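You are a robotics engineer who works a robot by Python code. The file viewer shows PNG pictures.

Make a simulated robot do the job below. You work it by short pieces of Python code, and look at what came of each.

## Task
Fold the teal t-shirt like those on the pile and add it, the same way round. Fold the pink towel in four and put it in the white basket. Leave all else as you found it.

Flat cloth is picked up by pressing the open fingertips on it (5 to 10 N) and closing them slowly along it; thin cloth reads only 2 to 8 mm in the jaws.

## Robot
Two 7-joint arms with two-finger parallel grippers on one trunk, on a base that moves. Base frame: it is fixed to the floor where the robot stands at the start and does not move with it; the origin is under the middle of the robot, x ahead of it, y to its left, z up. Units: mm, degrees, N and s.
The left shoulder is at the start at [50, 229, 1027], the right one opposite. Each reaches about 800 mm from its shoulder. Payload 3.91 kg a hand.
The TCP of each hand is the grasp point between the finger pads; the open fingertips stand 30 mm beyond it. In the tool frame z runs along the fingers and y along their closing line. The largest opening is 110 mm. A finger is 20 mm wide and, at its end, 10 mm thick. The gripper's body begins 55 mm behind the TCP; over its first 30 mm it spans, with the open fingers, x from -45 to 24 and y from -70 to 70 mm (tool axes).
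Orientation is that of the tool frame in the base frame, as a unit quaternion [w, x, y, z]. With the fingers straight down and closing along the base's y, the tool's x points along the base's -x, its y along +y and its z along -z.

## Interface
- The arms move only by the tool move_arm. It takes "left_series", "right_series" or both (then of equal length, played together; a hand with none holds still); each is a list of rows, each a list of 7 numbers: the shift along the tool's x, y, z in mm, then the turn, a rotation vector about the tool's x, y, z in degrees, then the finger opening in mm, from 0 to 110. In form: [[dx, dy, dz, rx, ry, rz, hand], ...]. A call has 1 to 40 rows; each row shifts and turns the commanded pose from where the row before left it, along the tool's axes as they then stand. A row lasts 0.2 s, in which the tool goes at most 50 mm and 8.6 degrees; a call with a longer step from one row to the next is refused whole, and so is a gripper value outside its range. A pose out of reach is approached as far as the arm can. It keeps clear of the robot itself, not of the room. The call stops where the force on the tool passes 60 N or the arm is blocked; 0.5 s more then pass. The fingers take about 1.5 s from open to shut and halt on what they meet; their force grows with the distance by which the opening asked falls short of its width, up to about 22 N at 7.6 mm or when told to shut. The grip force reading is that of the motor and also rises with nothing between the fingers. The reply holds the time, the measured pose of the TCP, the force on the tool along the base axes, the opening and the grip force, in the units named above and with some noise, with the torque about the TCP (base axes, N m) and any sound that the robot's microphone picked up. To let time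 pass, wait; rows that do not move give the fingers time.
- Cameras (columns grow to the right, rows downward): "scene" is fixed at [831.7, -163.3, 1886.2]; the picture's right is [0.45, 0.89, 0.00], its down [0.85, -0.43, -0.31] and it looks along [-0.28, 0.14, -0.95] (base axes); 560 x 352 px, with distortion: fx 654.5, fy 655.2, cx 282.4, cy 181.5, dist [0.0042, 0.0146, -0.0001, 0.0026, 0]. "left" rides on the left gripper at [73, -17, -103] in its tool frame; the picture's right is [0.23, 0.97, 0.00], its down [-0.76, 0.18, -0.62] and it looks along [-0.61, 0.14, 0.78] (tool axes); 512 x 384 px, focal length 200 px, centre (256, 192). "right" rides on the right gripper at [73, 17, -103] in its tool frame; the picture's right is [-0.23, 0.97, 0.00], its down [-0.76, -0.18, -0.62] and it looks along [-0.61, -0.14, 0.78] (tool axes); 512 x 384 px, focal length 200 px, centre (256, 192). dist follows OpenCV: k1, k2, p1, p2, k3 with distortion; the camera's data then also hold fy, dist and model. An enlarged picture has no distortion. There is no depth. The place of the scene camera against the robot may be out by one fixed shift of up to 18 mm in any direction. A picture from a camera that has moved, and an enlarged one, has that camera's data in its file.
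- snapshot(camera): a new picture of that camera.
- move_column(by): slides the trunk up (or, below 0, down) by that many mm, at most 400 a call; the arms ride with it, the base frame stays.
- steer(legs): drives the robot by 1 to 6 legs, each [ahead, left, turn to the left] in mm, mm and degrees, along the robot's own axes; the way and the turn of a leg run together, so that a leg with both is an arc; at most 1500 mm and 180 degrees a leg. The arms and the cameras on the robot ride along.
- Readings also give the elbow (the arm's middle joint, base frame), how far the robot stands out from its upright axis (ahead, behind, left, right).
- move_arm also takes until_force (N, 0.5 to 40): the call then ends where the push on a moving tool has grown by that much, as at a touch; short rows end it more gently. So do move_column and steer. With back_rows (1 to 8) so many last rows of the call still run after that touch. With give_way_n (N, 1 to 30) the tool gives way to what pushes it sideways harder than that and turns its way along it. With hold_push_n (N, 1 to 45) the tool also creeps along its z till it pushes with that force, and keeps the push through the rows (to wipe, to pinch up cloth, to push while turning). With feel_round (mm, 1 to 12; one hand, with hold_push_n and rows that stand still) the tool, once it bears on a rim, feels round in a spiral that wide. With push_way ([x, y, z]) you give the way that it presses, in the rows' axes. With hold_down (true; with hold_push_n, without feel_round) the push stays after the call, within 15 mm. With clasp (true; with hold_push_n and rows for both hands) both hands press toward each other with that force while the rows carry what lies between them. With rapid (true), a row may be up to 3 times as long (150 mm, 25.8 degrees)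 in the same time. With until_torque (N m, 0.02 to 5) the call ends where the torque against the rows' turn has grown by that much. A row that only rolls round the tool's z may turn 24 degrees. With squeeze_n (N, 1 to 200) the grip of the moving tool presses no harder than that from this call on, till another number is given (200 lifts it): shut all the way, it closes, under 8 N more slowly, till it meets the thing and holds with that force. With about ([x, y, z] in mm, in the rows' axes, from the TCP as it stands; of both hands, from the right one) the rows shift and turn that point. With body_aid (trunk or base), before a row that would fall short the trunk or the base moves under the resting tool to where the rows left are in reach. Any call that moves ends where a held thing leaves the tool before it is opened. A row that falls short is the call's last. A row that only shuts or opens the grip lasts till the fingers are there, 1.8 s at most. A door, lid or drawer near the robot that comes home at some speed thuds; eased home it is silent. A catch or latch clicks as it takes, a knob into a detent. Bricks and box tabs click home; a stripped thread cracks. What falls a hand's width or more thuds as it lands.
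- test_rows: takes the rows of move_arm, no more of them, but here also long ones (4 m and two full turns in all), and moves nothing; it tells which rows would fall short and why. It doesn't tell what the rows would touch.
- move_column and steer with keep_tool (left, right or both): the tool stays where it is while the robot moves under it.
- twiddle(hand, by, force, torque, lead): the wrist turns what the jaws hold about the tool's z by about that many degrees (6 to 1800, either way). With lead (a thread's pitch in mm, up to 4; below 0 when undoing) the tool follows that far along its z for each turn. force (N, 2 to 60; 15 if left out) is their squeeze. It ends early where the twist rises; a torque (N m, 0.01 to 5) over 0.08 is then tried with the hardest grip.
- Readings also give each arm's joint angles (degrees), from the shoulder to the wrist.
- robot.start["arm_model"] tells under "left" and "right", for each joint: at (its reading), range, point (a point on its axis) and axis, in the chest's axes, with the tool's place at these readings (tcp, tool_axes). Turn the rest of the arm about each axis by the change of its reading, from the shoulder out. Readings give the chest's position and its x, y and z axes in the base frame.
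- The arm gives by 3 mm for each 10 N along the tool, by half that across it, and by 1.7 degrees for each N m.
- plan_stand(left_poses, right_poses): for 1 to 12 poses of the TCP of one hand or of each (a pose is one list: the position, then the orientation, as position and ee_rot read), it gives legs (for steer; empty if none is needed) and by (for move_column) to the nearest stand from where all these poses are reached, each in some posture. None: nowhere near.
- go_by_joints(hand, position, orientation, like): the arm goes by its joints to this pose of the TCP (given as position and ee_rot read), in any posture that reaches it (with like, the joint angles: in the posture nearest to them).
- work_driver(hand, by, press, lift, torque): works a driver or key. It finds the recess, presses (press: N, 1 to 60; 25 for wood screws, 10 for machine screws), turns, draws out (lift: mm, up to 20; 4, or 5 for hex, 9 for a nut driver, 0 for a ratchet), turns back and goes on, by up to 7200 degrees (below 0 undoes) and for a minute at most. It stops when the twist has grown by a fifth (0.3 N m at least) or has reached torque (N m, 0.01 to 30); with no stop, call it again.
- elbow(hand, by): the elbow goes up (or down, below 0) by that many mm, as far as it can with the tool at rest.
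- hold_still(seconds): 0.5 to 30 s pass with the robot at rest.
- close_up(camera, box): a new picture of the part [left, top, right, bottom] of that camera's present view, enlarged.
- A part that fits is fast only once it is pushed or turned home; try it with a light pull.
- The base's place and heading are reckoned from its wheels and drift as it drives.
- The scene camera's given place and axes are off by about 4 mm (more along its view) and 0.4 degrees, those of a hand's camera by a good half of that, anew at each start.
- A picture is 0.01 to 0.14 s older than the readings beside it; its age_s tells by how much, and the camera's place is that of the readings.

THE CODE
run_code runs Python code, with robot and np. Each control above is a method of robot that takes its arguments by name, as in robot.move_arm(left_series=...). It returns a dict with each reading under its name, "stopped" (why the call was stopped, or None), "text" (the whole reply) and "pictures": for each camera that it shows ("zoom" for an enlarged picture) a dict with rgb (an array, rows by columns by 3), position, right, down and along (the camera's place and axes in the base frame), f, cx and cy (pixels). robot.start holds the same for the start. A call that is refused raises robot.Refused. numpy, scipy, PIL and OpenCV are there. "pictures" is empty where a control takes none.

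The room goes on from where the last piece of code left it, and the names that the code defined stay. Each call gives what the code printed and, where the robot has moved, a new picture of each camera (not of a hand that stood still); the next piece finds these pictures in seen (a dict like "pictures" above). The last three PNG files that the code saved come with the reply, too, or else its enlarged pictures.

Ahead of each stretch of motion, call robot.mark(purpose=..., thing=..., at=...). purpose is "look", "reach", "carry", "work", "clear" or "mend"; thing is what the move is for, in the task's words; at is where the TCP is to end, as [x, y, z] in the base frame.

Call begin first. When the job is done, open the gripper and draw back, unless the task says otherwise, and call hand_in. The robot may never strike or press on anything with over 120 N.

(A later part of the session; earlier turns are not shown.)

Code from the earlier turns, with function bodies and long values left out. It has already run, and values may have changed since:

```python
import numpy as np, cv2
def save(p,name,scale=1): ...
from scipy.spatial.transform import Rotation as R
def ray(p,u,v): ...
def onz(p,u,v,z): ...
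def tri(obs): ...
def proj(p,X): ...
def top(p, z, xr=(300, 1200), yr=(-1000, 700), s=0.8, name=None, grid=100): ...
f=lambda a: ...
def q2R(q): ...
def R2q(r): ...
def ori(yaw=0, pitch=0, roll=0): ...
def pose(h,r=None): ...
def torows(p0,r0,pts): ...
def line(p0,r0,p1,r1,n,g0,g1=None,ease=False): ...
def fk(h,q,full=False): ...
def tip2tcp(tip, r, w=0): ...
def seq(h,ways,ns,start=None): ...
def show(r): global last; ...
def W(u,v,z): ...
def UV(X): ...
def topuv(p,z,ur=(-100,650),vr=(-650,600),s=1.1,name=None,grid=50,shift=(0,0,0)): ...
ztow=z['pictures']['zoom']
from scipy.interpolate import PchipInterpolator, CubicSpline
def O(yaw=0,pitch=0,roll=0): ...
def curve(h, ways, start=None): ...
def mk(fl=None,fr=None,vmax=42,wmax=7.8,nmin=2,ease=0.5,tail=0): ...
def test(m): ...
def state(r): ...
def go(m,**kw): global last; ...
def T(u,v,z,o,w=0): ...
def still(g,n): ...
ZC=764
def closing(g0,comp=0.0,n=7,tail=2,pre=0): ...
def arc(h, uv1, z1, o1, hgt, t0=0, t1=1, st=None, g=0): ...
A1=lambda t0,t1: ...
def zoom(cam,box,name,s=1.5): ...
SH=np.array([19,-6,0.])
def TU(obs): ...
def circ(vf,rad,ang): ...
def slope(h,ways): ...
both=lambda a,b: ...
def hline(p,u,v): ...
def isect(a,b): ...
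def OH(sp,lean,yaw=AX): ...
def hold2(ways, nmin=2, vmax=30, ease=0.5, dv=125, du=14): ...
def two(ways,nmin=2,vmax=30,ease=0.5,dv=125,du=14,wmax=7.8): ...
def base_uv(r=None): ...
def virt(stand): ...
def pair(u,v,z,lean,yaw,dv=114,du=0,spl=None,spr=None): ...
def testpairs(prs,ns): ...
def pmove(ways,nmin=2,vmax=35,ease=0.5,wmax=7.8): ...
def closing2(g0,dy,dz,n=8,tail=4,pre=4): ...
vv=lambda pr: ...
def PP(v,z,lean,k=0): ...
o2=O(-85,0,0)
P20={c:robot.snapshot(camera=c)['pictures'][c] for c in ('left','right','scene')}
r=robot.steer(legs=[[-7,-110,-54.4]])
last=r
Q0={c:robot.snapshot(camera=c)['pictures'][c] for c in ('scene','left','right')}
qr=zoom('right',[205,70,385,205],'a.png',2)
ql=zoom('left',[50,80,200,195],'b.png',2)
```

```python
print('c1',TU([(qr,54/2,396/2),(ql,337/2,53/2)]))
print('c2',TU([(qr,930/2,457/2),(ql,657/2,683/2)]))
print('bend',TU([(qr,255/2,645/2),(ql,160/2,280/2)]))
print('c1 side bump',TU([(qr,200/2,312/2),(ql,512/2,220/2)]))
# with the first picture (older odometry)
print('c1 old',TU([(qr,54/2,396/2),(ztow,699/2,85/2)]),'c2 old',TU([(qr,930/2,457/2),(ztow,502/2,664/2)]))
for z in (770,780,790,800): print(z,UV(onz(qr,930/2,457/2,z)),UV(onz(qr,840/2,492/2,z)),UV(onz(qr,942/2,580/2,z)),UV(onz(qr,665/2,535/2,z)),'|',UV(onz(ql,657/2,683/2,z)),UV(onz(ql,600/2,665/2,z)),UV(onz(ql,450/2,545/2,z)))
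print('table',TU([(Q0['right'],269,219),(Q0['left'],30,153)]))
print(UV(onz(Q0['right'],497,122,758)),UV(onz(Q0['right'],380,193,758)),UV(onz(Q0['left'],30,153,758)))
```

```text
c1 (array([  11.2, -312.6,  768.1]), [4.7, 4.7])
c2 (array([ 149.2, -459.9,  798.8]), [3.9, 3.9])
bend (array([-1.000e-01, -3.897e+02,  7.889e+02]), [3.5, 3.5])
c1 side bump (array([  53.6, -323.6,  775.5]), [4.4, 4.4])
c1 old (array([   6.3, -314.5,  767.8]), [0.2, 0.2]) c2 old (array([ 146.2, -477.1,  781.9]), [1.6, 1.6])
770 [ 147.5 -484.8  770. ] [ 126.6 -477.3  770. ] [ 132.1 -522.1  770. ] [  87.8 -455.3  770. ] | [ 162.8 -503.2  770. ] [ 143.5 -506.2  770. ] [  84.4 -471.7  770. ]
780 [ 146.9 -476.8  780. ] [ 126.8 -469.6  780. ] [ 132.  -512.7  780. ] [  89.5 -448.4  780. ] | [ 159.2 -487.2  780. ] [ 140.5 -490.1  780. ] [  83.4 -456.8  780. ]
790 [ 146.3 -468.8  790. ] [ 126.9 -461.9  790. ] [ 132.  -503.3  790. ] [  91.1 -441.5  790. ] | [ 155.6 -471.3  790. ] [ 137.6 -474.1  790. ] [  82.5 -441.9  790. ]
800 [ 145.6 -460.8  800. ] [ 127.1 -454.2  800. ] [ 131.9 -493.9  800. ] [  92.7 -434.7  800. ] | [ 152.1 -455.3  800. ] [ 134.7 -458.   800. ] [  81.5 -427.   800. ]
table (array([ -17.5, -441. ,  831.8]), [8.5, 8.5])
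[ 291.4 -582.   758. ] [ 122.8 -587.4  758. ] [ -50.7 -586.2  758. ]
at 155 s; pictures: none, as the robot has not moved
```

```python
oL=O(-100,12,3); oR=O(-57,4,0)
fl=curve('left',[(0.6,T(45,-260,ZC+120,O(-88,14,3)),O(-88,14,3),36),(1,T(24,-323,ZC+40,oL),oL,30)])
fr=curve('right',[(0.6,T(130,-455,ZC+120,O(-75,3,0)),O(-75,3,0),44),(1,T(142,-474,ZC+72,oR),oR,40)])
m=mk(fl,fr,vmax=38)
if test(m):
    robot.mark(purpose='reach',thing='pink towel',at=T(140,-474,ZC+20,oR).tolist())
    r=go(m)
    qr2=zoom('right',[160,50,360,200],'a.png',2); ql2=zoom('left',[170,60,370,210],'b.png',2)
```

```text
rows 13 every row is in reach
stopped None t 158.1 []
  left tip uvz [  23.8 -323.1  805.7] F [-0.1, 0.4, 0.1] w 30.6 gf 0.1 elbow [  82.5   16.9 1046.1] q [94, -13, -96, 70, 92, -73, 6]
  right tip uvz [ 142.  -474.1  836.3] F [0.1, 0.2, -0.4] w 41.8 gf 0.1 elbow [-166.  -456.9 1072.2] q [101, 36, -105, 64, -81, 84, -120]
at 158 s; pictures: scene, right, left, a.png, b.png
```

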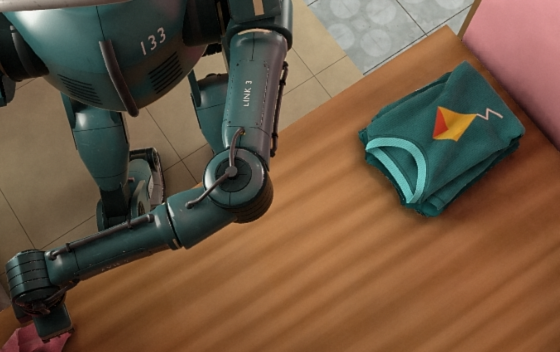

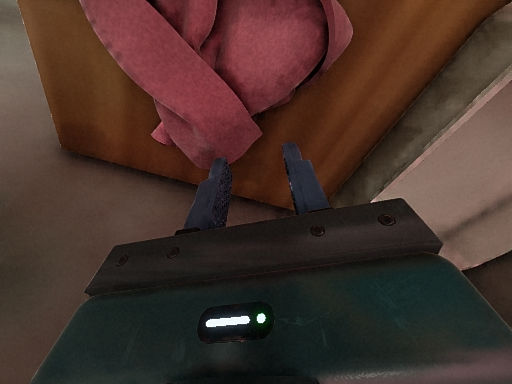

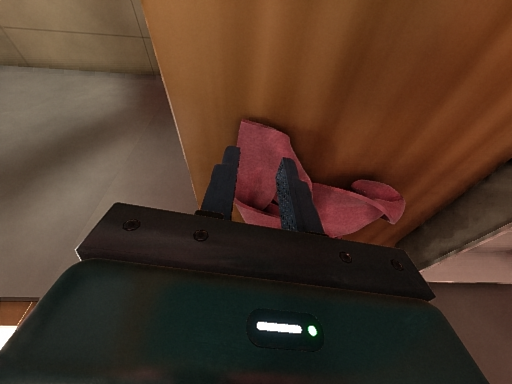

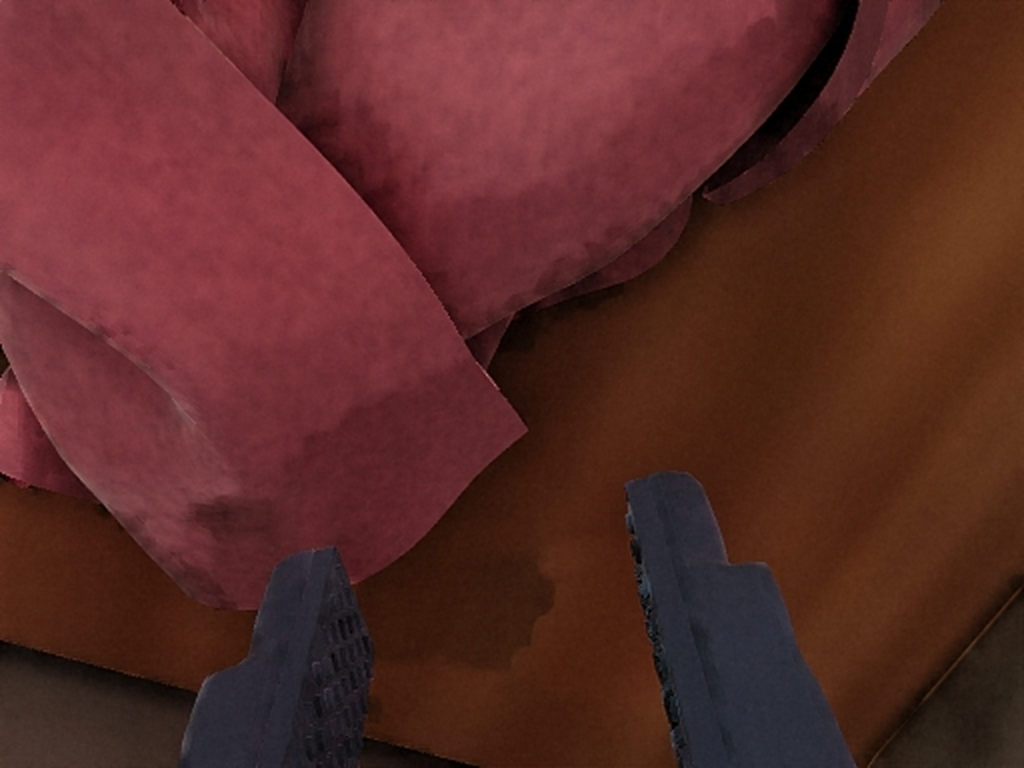

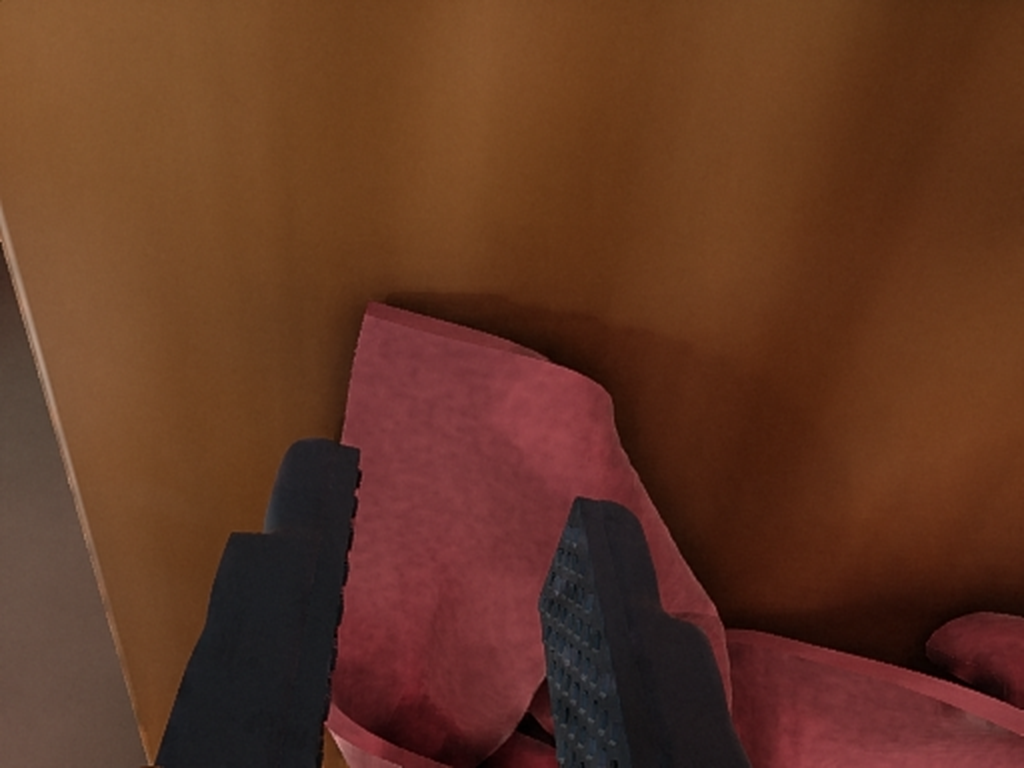

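```python
print('c2',TU([(qr,930/2,457/2),(qr2,527/2,430/2)]))
print('c1',TU([(ql,337/2,53/2),(ql2,370/2,303/2)]), TU([(ql,329/2,58/2),(ql2,365/2,314/2)]))
for z in (762,766): print([UV(onz(ql2,a/2,b/2,z)) for a,b in ((365,314),(343,440),(605,392))])
zc_=zoom('scene',[340,40,560,230],'c.png',2)
```

```text
c2 (array([ 148.1, -474.2,  784.6]), [1.7, 1.7])
c1 (array([  12.5, -321.5,  754.5]), [1.1, 1.1]) (array([  11.6, -322.7,  756.1]), [1.1, 1.1])
[array([  10.9, -318.8,  762. ]), array([   6.4, -345.5,  762. ]), array([  54.5, -332.5,  762. ])]
[array([  11.1, -316.3,  766. ]), array([   6.7, -342.4,  766. ]), array([  53.6, -329.8,  766. ])]
at 158 s; pictures: c.png
```

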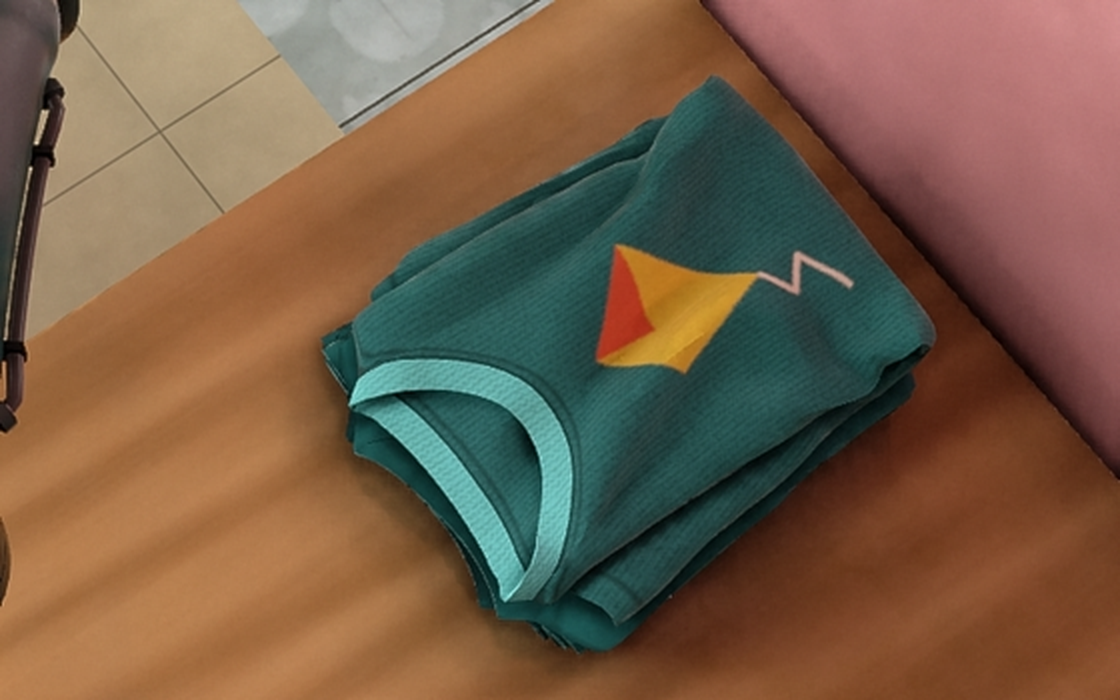

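```python
oL=O(-100,10,4); oR=O(-57,3,-20)
fl=curve('left',[(0.5,T(21.5,-335,ZC+24,oL),oL,33),(1,T(21.3,-335.8,ZC+3.5,oL),oL,33)])
fr=curve('right',[(0.5,T(144,-477,822,O(-57,3,-17)),O(-57,3,-17),36),(1,T(133,-484,786,oR),oR,36)])
m=mk(fl,fr,vmax=14)
if test(m):
    r=go(m)
    qr3=zoom('right',[180,80,340,200],'a.png',1.8); ql3=zoom('left',[180,80,340,200],'b.png',1.8)
```

```text
rows 7 every row is in reach
stopped None t 161.1 []
  left tip uvz [  21.5 -335.1  769.9] F [0.0, 0.1, 0.0] w 32.8 gf 0.1 elbow [  65.7   -1.4 1029.9] q [92, -17, -100, 64, 91, -71, 5]
  right tip uvz [ 132.9 -483.7  786.8] F [-0.1, 0.1, -0.2] w 34.6 gf 0.7 elbow [-106.6 -408.5 1046.1] q [95, 21, -112, 46, -86, 94, -124]
at 161 s; pictures: scene, right, left, a.png, b.png
```

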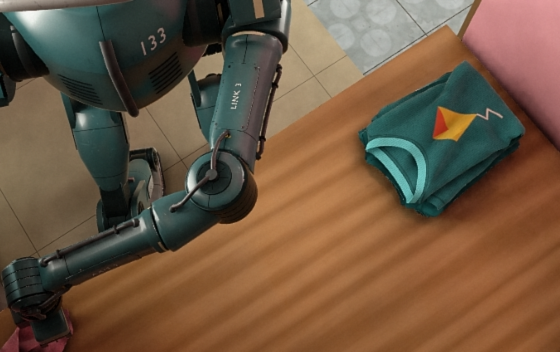

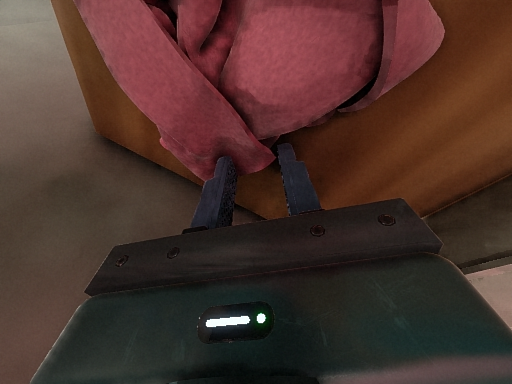

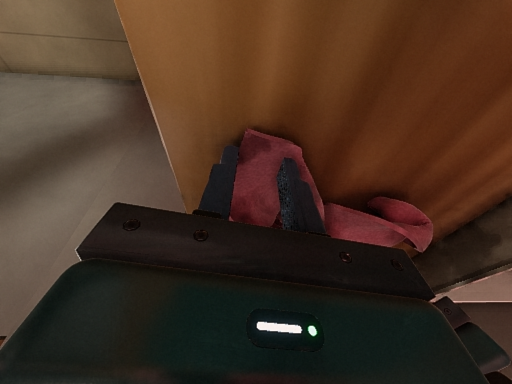

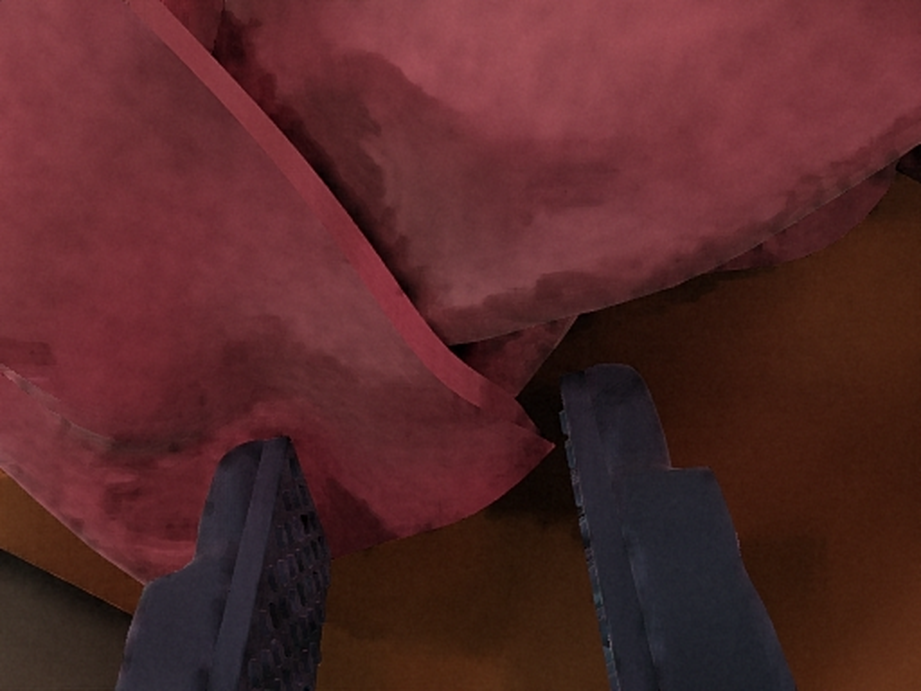

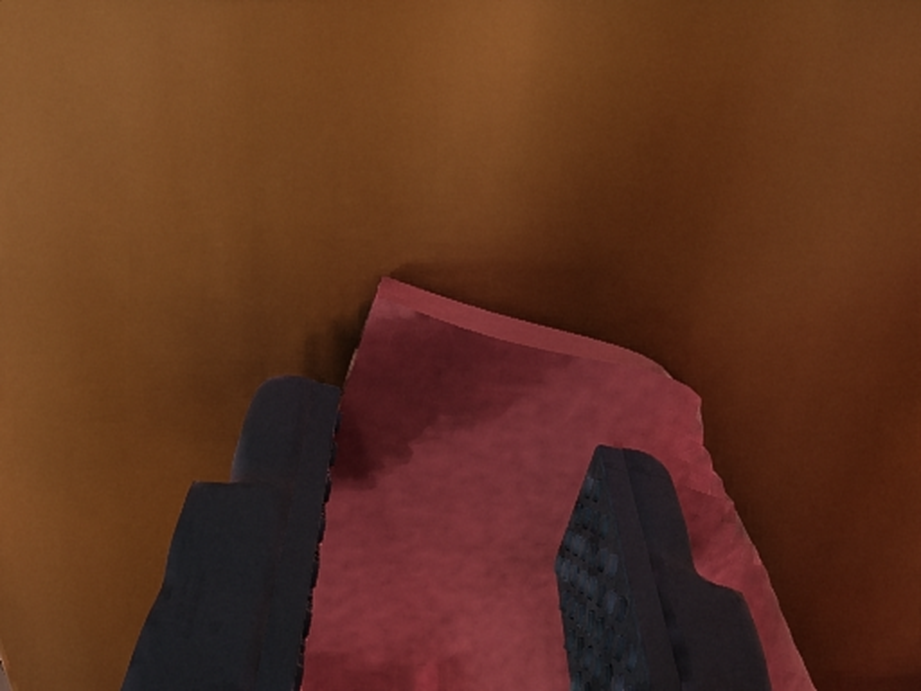

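```python
p,o=pose('right')
for z in (772,778,784,790):
    X=onz(qr3,555/1.8,445/1.8,z); print(z,UV(X),'tool',o.inv().apply(X-p).round(1))
```

```text
772 [ 145.6 -483.9  772. ] tool [-6.5 15.  40.7]
778 [ 145.3 -479.3  778. ] tool [-2.8 15.  34.1]
784 [ 145.  -474.7  784. ] tool [ 0.9 15.1 27.5]
790 [ 144.7 -470.   790. ] tool [ 4.6 15.2 20.9]
at 161 s; pictures: none, as the robot has not moved
```

```python
robot.mark(purpose='reach',thing='pink towel',at=T(133,-484,784,oR).tolist())
r=go({'right_series':closing2(34,0,3,n=6,tail=3,pre=0)},squeeze_n=20)
r=go({'left_series':closing(33,12,pre=6,tail=4)},hold_push_n=6,squeeze_n=20)
qr3=zoom('right',[180,80,340,200],'a.png',1.6); ql3=zoom('left',[180,80,340,200],'b.png',1.6)
```

```text
stopped None t 169.1 []
  left tip uvz [  21.5 -335.1  769.9] F [0.0, 0.0, -0.1] w 32.8 gf 0.0 elbow [  65.7   -1.4 1029.9] q [92, -17, -100, 64, 91, -71, 5]
  right tip uvz [ 132.  -484.3  783.9] F [-0.2, 0.0, 0.2] w 5.4 gf 3.7 elbow [-106.8 -408.8 1043.9] q [95, 21, -112, 46, -86, 93, -124]
stopped None t 172.7 []
  left tip uvz [  32.7 -338.7  767. ] F [-1.5, 0.0, 5.9] w 4.0 gf 21.8 elbow [  64.7   -2.4 1025. ] q [90, -18, -100, 61, 91, -71, 2]
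  right tip uvz [ 131.9 -484.2  784.2] F [-0.1, -0.1, 0.1] w 5.4 gf 3.6 elbow [-106.8 -408.8 1043.9] q [95, 21, -112, 46, -86, 93, -124]
at 173 s; pictures: scene, right, left, a.png, b.png
```

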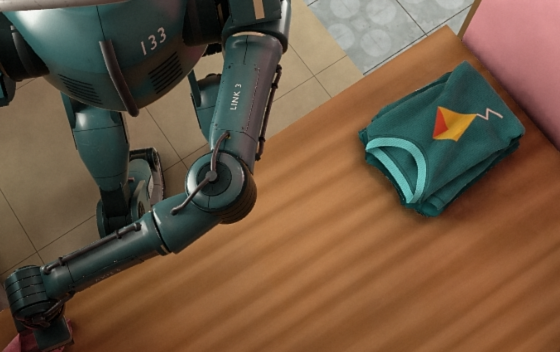

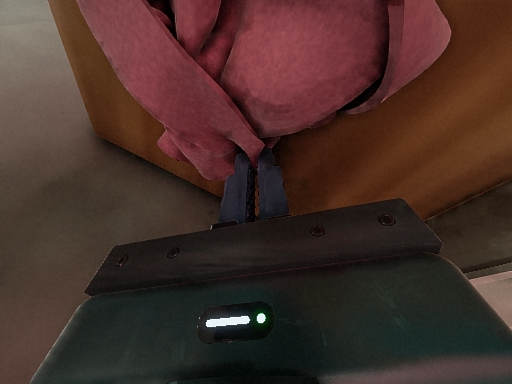

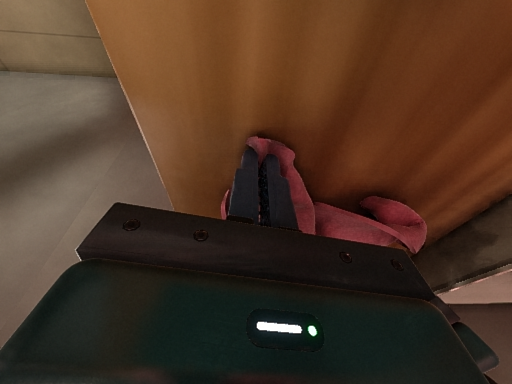

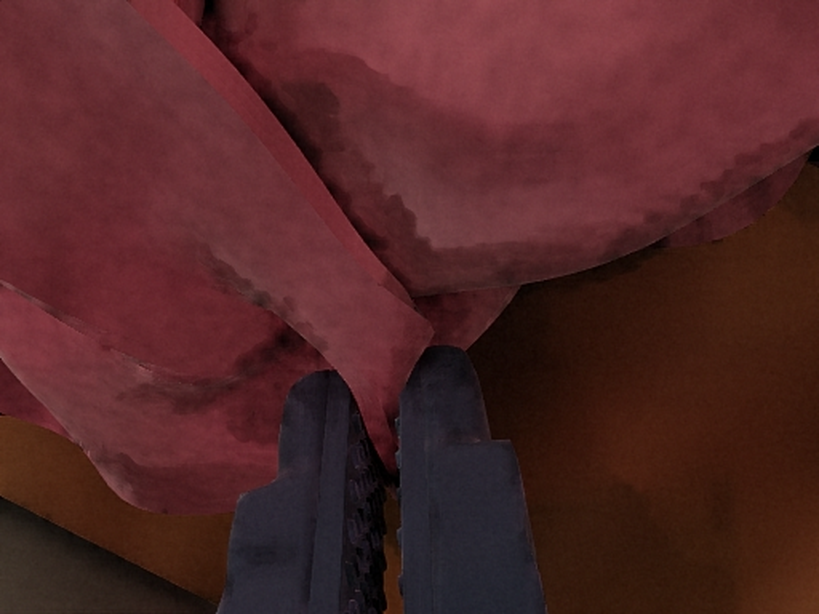

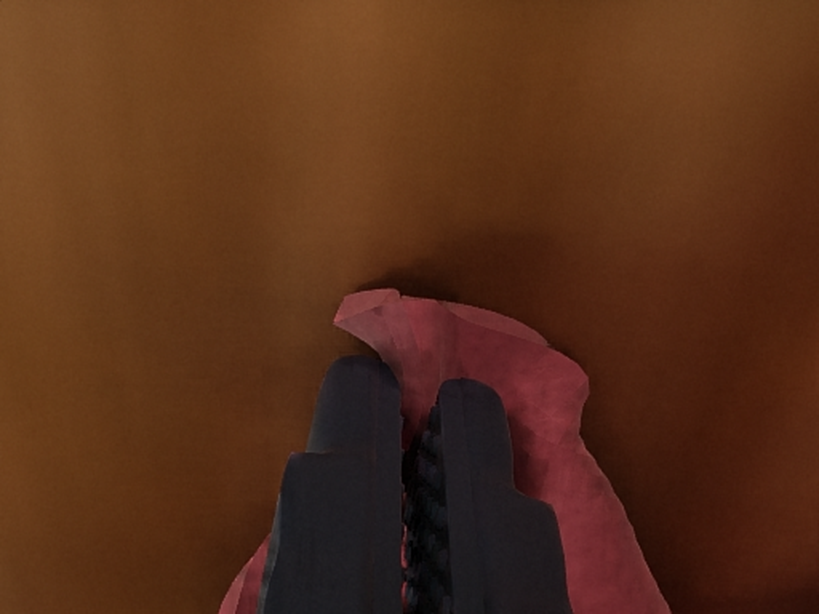

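```python
def RF(X,Y,b=None):
    b=base_uv() if b is None else b; a=np.radians(b[2]); return b[0]+X*np.cos(a)-Y*np.sin(a), b[1]+X*np.sin(a)+Y*np.cos(a)
ps=base_uv()[2]
oL1=O(-90+ps,12,0); oR1=O(-90+ps,-12,0)
uL,vL=RF(410,105); uR,vR=RF(410,-140)
fl=curve('left',[(0.2,T(45,-320,ZC+60,O(-100,10,2)),O(-100,10,2),0),(0.55,T(85,-215,ZC+220,O(-106,11,0)),O(-106,11,0),0),(1,T(uL,vL,1160,oL1),oL1,0)])
fr=curve('right',[(0.2,T(130,-478,ZC+85,O(-64,1,-12)),O(-64,1,-12),0),(0.55,T(90,-415,ZC+235,O(-88,-5,-4)),O(-88,-5,-4),0),(1,T(uR,vR,1160,oR1),oR1,0)])
m=mk(fl,fr,vmax=38)
m={k:[[0,0,-0.8,0,0,0,0]]+v for k,v in m.items()}
if test(m):
    robot.mark(purpose='work',thing='pink towel',at=T(uL,vL,1160,oL1).tolist())
    r=go(m)
    zoom('scene',[0,150,320,352],'a.png',2)
```

```text
rows 22 every row is in reach
stopped None t 177.7 []
  left tip uvz [ 124.9  -43.9 1161.4] F [-0.5, -0.7, -0.3] w 4.0 gf 21.8 elbow [  90.8  245.  1214.1] q [131, 27, -84, 75, 129, -110, -29]
  right tip uvz [  28.9 -265.4 1162.9] F [0.5, 0.6, -0.7] w 5.0 gf 2.6 elbow [-232.4 -407.8 1234.2] q [140, 32, -99, 76, -44, 107, -37]
at 178 s; pictures: scene, right, left, a.png
```

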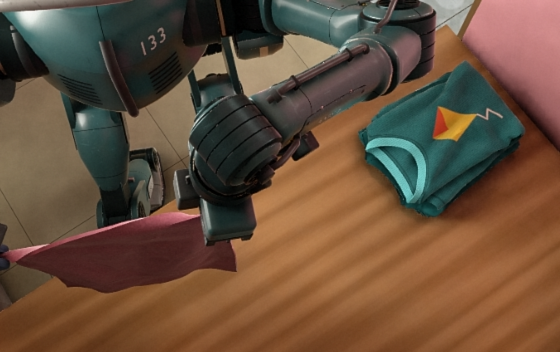

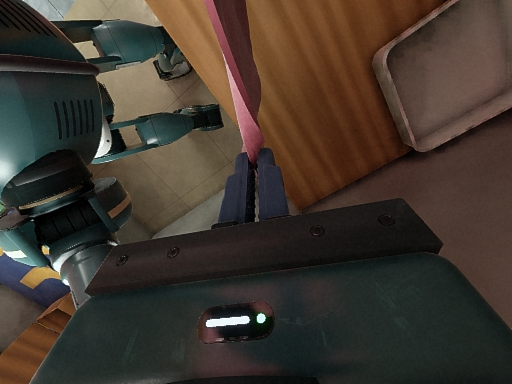

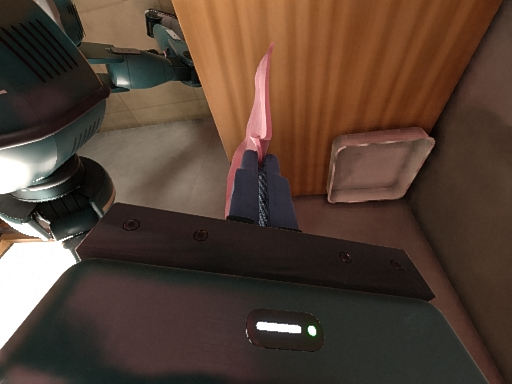

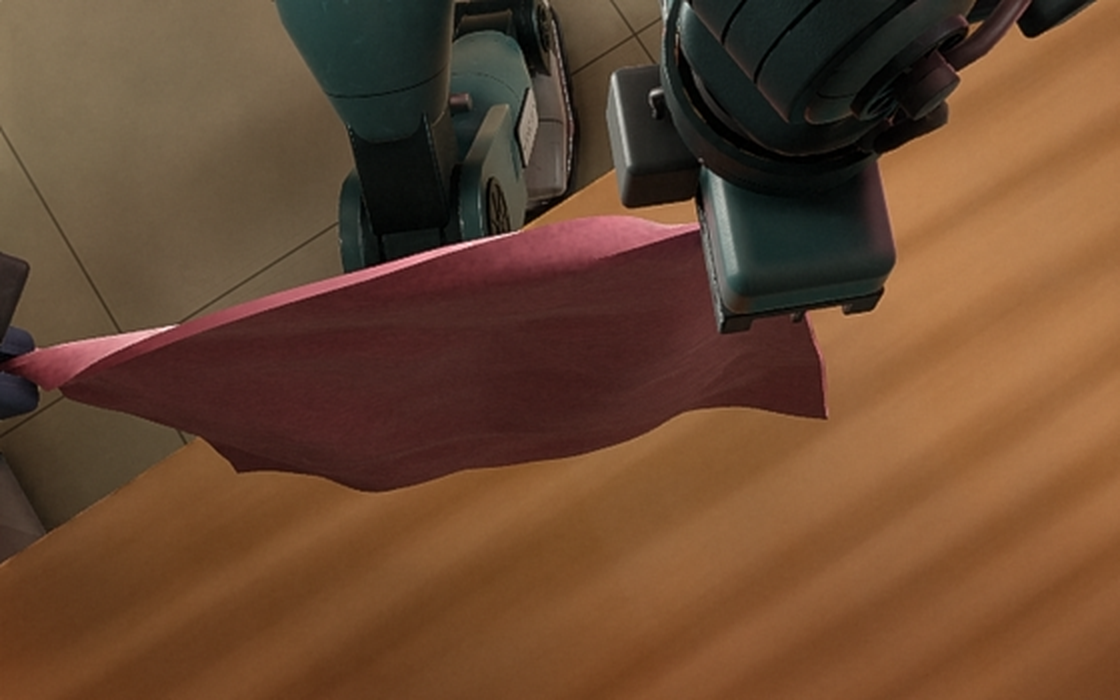

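```python
ps={c:robot.snapshot(camera=c)['pictures'][c] for c in ['scene','left','right']}
from PIL import Image
for c in ps:
    im=Image.fromarray(ps[c]['rgb']); im=im.resize((im.width*2,im.height*2),Image.LANCZOS); im.save(f'/tmp/now_{c}.png')
```

```text
at 180 s; pictures: now_scene.png, now_left.png, now_right.png
```

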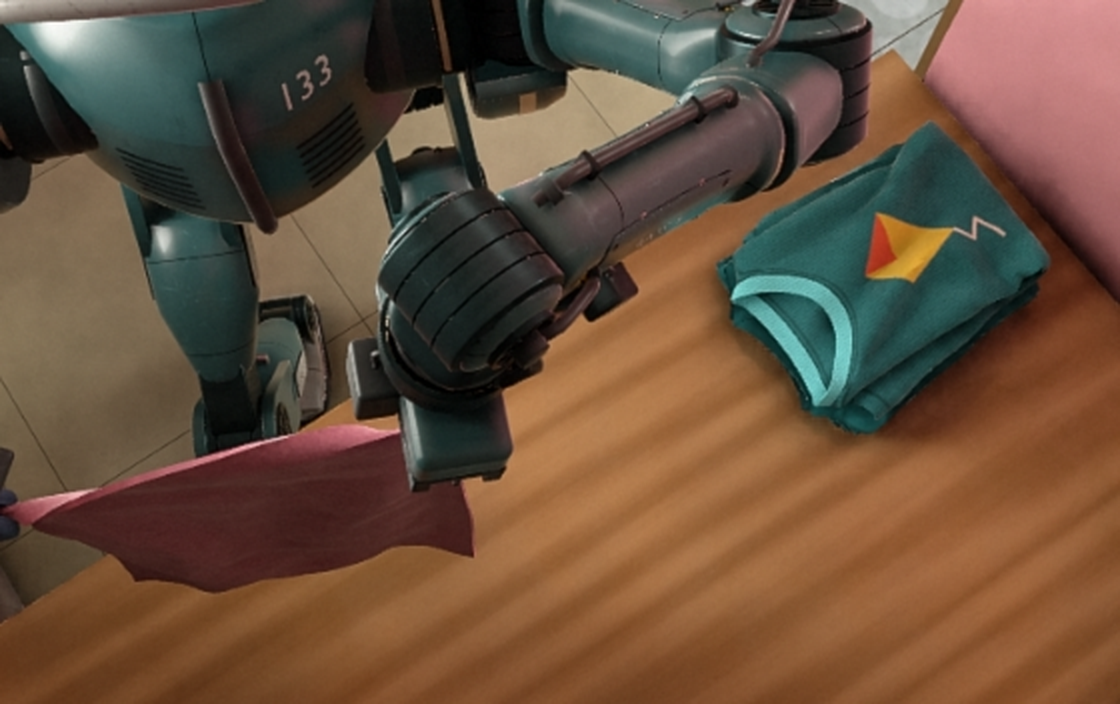

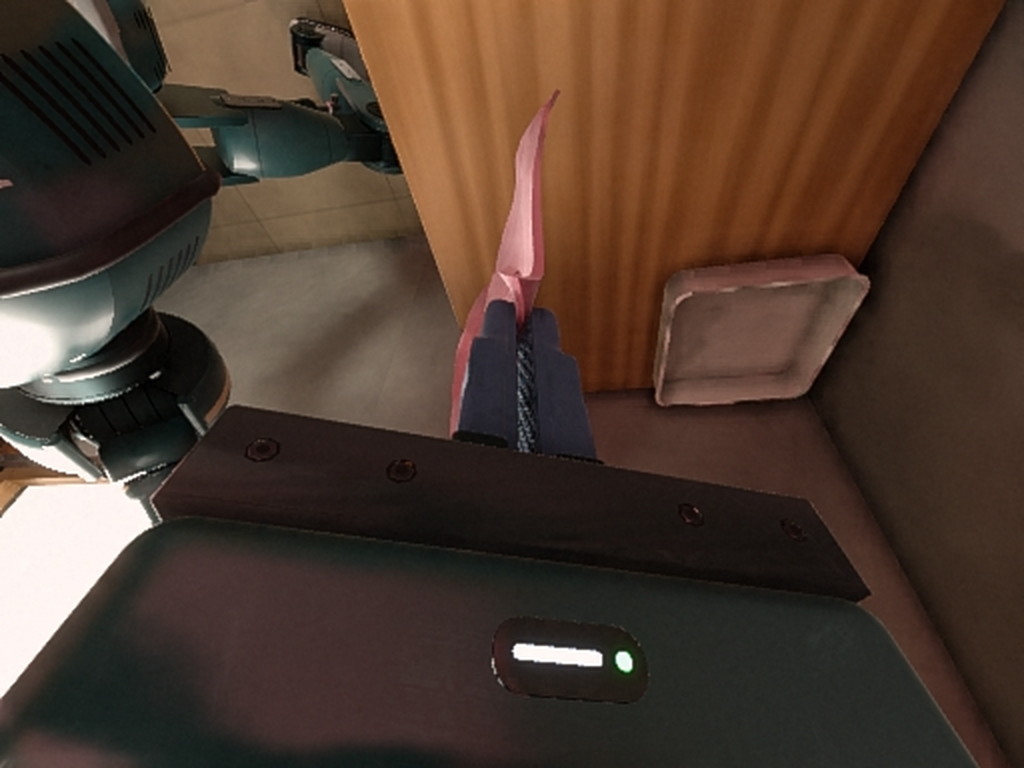

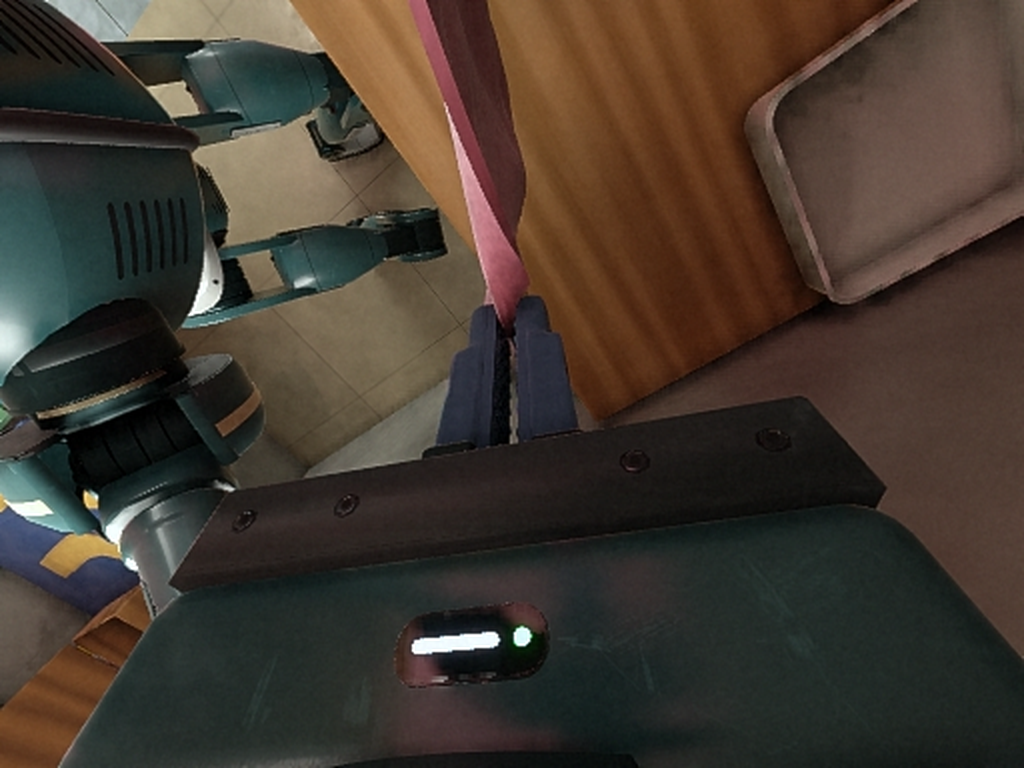

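```python
zs=zoom('scene',[0,190,260,320],'/tmp/z1.png',2)
zl=zoom('left',[210,20,330,170],'/tmp/z2.png',1.5)
zr=zoom('right',[180,0,330,180],'/tmp/z3.png',1.5)
for z in (zs,zl,zr): print(z['rgb'].shape, z['f'],z['cx'],z['cy'])
def shifted(p):
    q=dict(p); q['position']=np.array(p['position'])+np.array(SH); return q
print(TU([(shifted(ps['scene']),236.5,277.5),(ps['left'],278.5,45.5)]))
state(last); print(base_uv())
```

```text
(350, 560, 3) 1406.2 608.0 17.1
(384, 512, 3) 511.0 220.2 440.3
(384, 512, 3) 425.8 258.1 409.6
(array([149.9, -59.4, 819.9]), [1.7, 1.7])
stopped None t 177.7 []
  left tip uvz [ 124.9  -43.9 1161.4] F [-0.5, -0.7, -0.3] w 4.0 gf 21.8 elbow [  90.8  245.  1214.1] q [131, 27, -84, 75, 129, -110, -29]
  right tip uvz [  28.9 -265.4 1162.9] F [0.5, 0.6, -0.7] w 5.0 gf 2.6 elbow [-232.4 -407.8 1234.2] q [140, 32, -99, 76, -44, 107, -37]
[-293.1   26.8  -23.7]
at 180 s; pictures: z1.png, z2.png, z3.png
```

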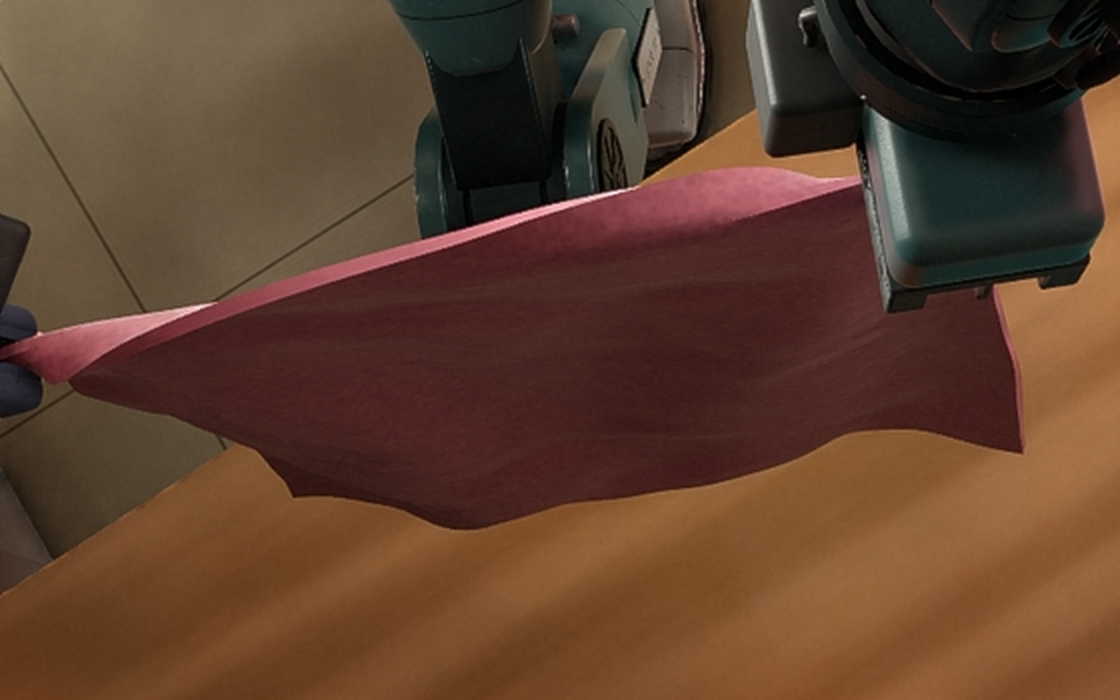

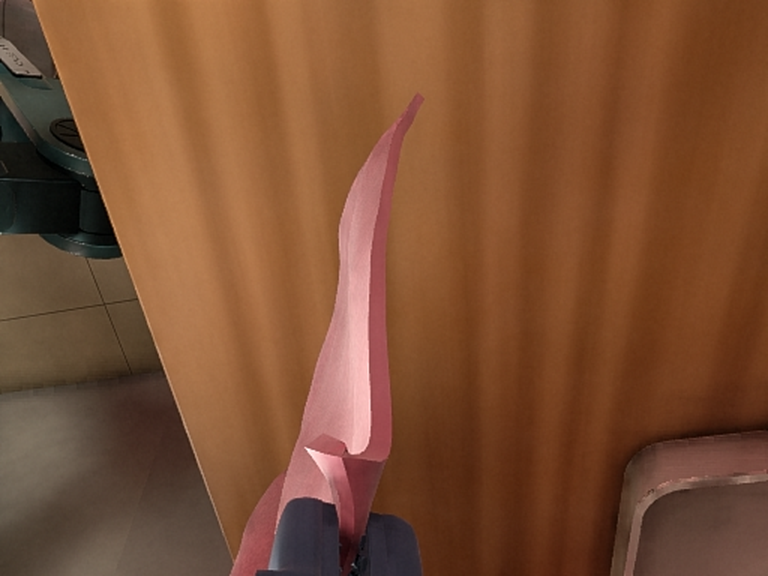

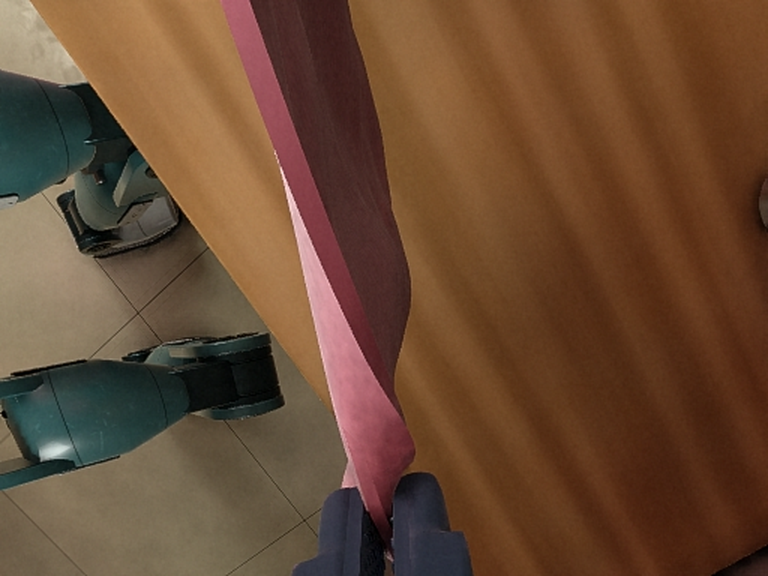

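```python
zs2=shifted(zs)
print('BL',TU([(zs2,1023/2,452/2),(zl,420/1.5,96/1.5)]))
for z in (810,820,830,840):
    a=UV(onz(zs2,1023/2,452/2,z)); b=UV(onz(zs2,293/2,497/2,z)); 
    pts=[(1023,452),(960,438),(900,430),(850,435),(780,465),(700,485),(620,499),(560,507),(470,529),(430,523),(380,502),(340,497),(293,497)]
    P=np.array([UV(onz(zs2,x/2,y/2,z)) for x,y in pts])
    print(z,a,b,np.linalg.norm(a-b).round(),np.linalg.norm(np.diff(P,axis=0),axis=1).sum().round())
print(P)
# top edge
for z in (1120,1140,1160):
    print(z,[UV(onz(zs2,x/2,y/2,z)).tolist() for x,y in [(0,352),(65,382),(215,302),(500,220),(640,187),(750,168),(860,180)]])
# left corner as seen by left cam
pl,ol=pose('left')
for nm,(x,y) in dict(c1=(306,449),c2=(388,457),c3=(326,434),c4=(345,458),tipL=(315,498),tipR=(385,515)).items():
    o,d=ray(zl,x/1.5,y/1.5); ot=ol.inv().apply(o-pl); dt=ol.inv().apply(d)
    print(nm,[ (ot+dt*(zz-ot[2])/dt[2]).round(0).tolist() for zz in (20,30,45,60)])
```

```text
BL (array([151.9, -59.4, 817.4]), [2.0, 2.0])
810 [152.3 -58.  810. ] [ 1.000e-01 -2.918e+02  8.100e+02] 279.0 286.0
820 [154.1 -58.5 820. ] [   3.3 -290.1  820. ] 276.0 284.0
830 [155.9 -58.9 830. ] [   6.5 -288.4  830. ] 274.0 281.0
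840 [157.7 -59.4 840. ] [   9.6 -286.7  840. ] 271.0 278.0
[[ 157.7  -59.4  840. ]
 [ 139.3  -75.2  840. ]
 [ 123.5  -91.5  840. ]
 [ 113.9 -107.6  840. ]
 [ 107.6 -134.9  840. ]
 [  96.1 -162.9  840. ]
 [  82.7 -189.6  840. ]
 [  71.9 -209.1  840. ]
 [  58.9 -240.2  840. ]
 [  48.2 -250.9  840. ]
 [  30.5 -261.7  840. ]
 [  20.  -272.7  840. ]
 [   9.6 -286.7  840. ]]
1120 [[16.0, -283.1, 1120.0], [34.1, -272.9, 1120.0], [39.2, -228.3, 1120.0], [66.5, -152.2, 1120.0], [81.9, -115.5, 1120.0], [95.8, -87.5, 1120.0], [117.2, -64.6, 1120.0]]
1140 [[24.6, -278.6, 1140.0], [42.2, -268.6, 1140.0], [47.2, -225.1, 1140.0], [73.8, -151.0, 1140.0], [88.7, -115.2, 1140.0], [102.2, -88.0, 1140.0], [123.1, -65.7, 1140.0]]
1160 [[33.1, -274.0, 1160.0], [50.3, -264.2, 1160.0], [55.1, -222.0, 1160.0], [81.0, -149.9, 1160.0], [95.6, -115.0, 1160.0], [108.7, -88.6, 1160.0], [129.0, -66.8, 1160.0]]
c1 [[21.0, -9.0, 20.0], [16.0, -8.0, 30.0], [10.0, -7.0, 45.0], [4.0, -6.0, 60.0]]
c2 [[22.0, 5.0, 20.0], [18.0, 7.0, 30.0], [12.0, 9.0, 45.0], [6.0, 12.0, 60.0]]
c3 [[24.0, -6.0, 20.0], [20.0, -5.0, 30.0], [14.0, -4.0, 45.0], [8.0, -3.0, 60.0]]
c4 [[21.0, -2.0, 20.0], [16.0, -1.0, 30.0], [10.0, 1.0, 45.0], [4.0, 3.0, 60.0]]
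tipL [[12.0, -6.0, 20.0], [7.0, -5.0, 30.0], [-0.0, -3.0, 45.0], [-7.0, -2.0, 60.0]]
tipR [[12.0, 7.0, 20.0], [7.0, 9.0, 30.0], [-0.0, 12.0, 45.0], [-8.0, 15.0, 60.0]]
at 180 s; pictures: none, as the robot has not moved
```

```python
def pcurve(ways):
    # ways: (t,u,v,z,lean,yaw,dv,spl,spr,grip)
    A=np.array(ways,float); f=PchipInterpolator(A[:,0],A[:,1:])
    def g(i,h):
        p0,o0=pose(h)
        a=f(0.0); q0,r0=pair(a[0],a[1],a[2],a[3],a[4],a[5],0,a[6],a[7])[i]
        dp=p0-q0; dr=(o0*r0.inv()).as_rotvec()
        def fn(t):
            a=f(t); q,r=pair(a[0],a[1],a[2],a[3],a[4],a[5],0,a[6],a[7])[i]
            k=max(0,1-t*2.5)
            return q+dp*k, R.from_rotvec(dr*k)*r, float(np.clip(a[8],0,110))
        print(h,'start err',dp.round(1),np.degrees(dr).round(1))
        return fn
    return g(0,'left'),g(1,'right')
AL=-73.; d1=np.array([np.cos(np.radians(AL)),np.sin(np.radians(AL))]); d2=np.array([-d1[1],d1[0]])
C=np.array([152.,45.]); E=C+88*d1
def at(D,off=0): return E-D*d1+off*d2
ways=[(0,76.9,-154.6,1162,0,-23.7,241.4,12,-12,0),
      (0.25,*at(-85,-55),762+392,14,-48,243,10,-10,0),
      (0.5,*at(-35,-8),762+350,24,-71,245,8,-8,0),
      (0.76,*at(100),762+288,18,AL,246,8,-6,0),
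      (1,*at(198),762+182,2,AL,246,8,-4,0)]
fl,fr=pcurve(ways); m=mk(fl,fr,vmax=36,wmax=6,nmin=22,ease=0.5)
test(m)
print(np.round([w[1:4] for w in ways]))
print({h:[ (j['range']) for j in robot.start['arm_model'][h]['joints']] if 'joints' in robot.start['arm_model'][h] else robot.start['arm_model'][h].keys() for h in ('left','right')})
```

```text
left start err [-0.5  0.1 -2.6] [ 0.1 -0.1 -0. ]
right start err [ 0.7 -0.1 -1.1] [-0.2  0.2  0.1]
rows 27 right hand would fall short: row 25, 26, 27 (row 25: the arm would meet the robot's body; short by 6.0 mm and 1.0 degrees; another posture of the arm reaches the last pose; with body_aid the robot looks for a place from which the rows are in reach)
[[  77. -155. 1162.]
 [ 150. -137. 1154.]
 [ 180.  -75. 1112.]
 [ 148.   56. 1050.]
 [ 120.  150.  944.]]
{'left': dict_keys(['at', 'range', 'point', 'axis', 'slides', 'tcp', 'tool_axes']), 'right': dict_keys(['at', 'range', 'point', 'axis', 'slides', 'tcp', 'tool_axes'])}
at 180 s; pictures: scene
```

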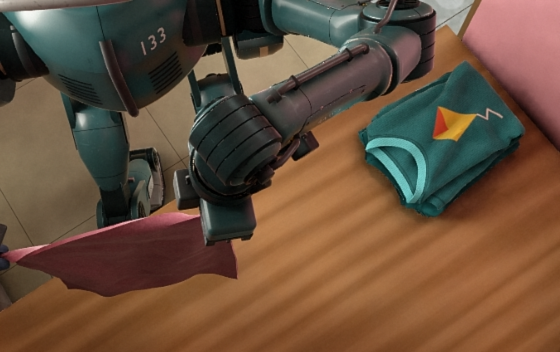

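```python
def plan1(Cc,al,show=True):
    global AL,d1,d2,C,E
    AL=al; d1=np.array([np.cos(np.radians(AL)),np.sin(np.radians(AL))]); d2=np.array([-d1[1],d1[0]])
    C=np.array(Cc,float); E=C+88*d1
    ways=[(0,76.9,-154.6,1162,0,-23.7,241.4,12,-12,0),
      (0.25,*at(-70,-50),762+392,14,-47,243,9,-10,0),
      (0.5,*at(-35,-8),762+350,26,AL+2,245,6,-8,0),
      (0.76,*at(100),762+288,16,AL,246,6,-5,0),
      (1,*at(195),762+184,-3,AL,246,6,-2,0)]
    fl,fr=pcurve(ways); m=mk(fl,fr,vmax=36,wmax=6,nmin=22,ease=0.5)
    # the rest of the fold, for the test only
    m2={}
    for i,(h,f) in enumerate((('left',fl),('right',fr))):
        p,o,_=f(1.0); q,r=pair(*at(5),765,-22,AL,246,0,6,-4)[i]
        m2[h+'_series']=m[h+'_series']+torows(p,o,line(p,o,q,r,8,0))
    print(Cc,al,np.round([w[1:4] for w in ways]).tolist()); test(m2); return m
for Cc,al in [((165,5),-72),((165,-10),-70),((172,0),-70)]:
    m=plan1(Cc,al)
print(robot.start['arm_model']['left']['range'],robot.start['arm_model']['right']['range'])
```

```text
left start err [-0.5  0.1 -2.6] [ 0.1 -0.1 -0. ]
right start err [ 0.7 -0.1 -1.1] [-0.2  0.2  0.1]
(165, 5) -72 [[77.0, -155.0, 1162.0], [166.0, -161.0, 1154.0], [195.0, -114.0, 1112.0], [161.0, 16.0, 1050.0], [132.0, 107.0, 946.0]]
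rows 35 every row is in reach
left start err [-0.5  0.1 -2.6] [ 0.1 -0.1 -0. ]
right start err [ 0.7 -0.1 -1.1] [-0.2  0.2  0.1]
(165, -10) -70 [[77.0, -155.0, 1162.0], [172.0, -176.0, 1154.0], [200.0, -128.0, 1112.0], [161.0, 1.0, 1050.0], [128.0, 91.0, 946.0]]
rows 34 every row is in reach
left start err [-0.5  0.1 -2.6] [ 0.1 -0.1 -0. ]
right start err [ 0.7 -0.1 -1.1] [-0.2  0.2  0.1]
(172, 0) -70 [[77.0, -155.0, 1162.0], [179.0, -166.0, 1154.0], [207.0, -118.0, 1112.0], [168.0, 11.0, 1050.0], [135.0, 101.0, 946.0]]
rows 34 left hand would fall short: row 34 (row 34: the arm is stretched; short by 3.0 mm and 0.0 degrees; the last pose is in reach with the trunk moved by -50.0 mm; with body_aid the robot looks for a place from which the rows are in reach)
[[-66.0, 170.0], [-23.0, 147.0], [-147.0, 147.0], [2.0, 144.0], [-164.0, 164.0], [-115.0, 115.0], [-172.0, 172.0]] [[-66.0, 170.0], [-23.0, 147.0], [-147.0, 147.0], [2.0, 144.0], [-164.0, 164.0], [-115.0, 115.0], [-172.0, 172.0]]
at 180 s; pictures: scene
```

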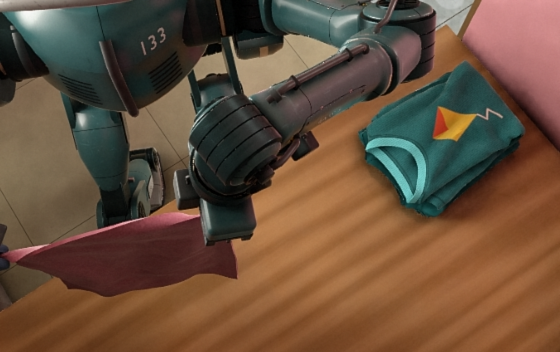

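```python
m=plan1((161,9),-71)
robot.mark(purpose='work',thing='pink towel',at=pair(*at(195),946,-3,AL,246,0,6,-2)[1][0].round().tolist())
r=go(m)
```

```text
left start err [-0.5  0.1 -2.6] [ 0.1 -0.1 -0. ]
right start err [ 0.7 -0.1 -1.1] [-0.2  0.2  0.1]
(161, 9) -71 [[77.0, -155.0, 1162.0], [165.0, -157.0, 1154.0], [193.0, -110.0, 1112.0], [157.0, 20.0, 1050.0], [126.0, 110.0, 946.0]]
rows 35 every row is in reach
stopped None t 186.2 []
  left tip uvz [241.9 151.5 947. ] F [-0.5, -0.3, -0.4] w 4.0 gf 22.3 elbow [  98.3  384.9 1090. ] q [112, 59, -94, 92, 108, -108, -101]
  right tip uvz [ 10.7  70.8 947.6] F [0.4, 0.6, -0.4] w 5.0 gf 3.0 elbow [-120.2 -203.2 1247. ] q [138, -13, -102, 91, -40, 68, 48]
at 186 s; pictures: scene, right, left
```

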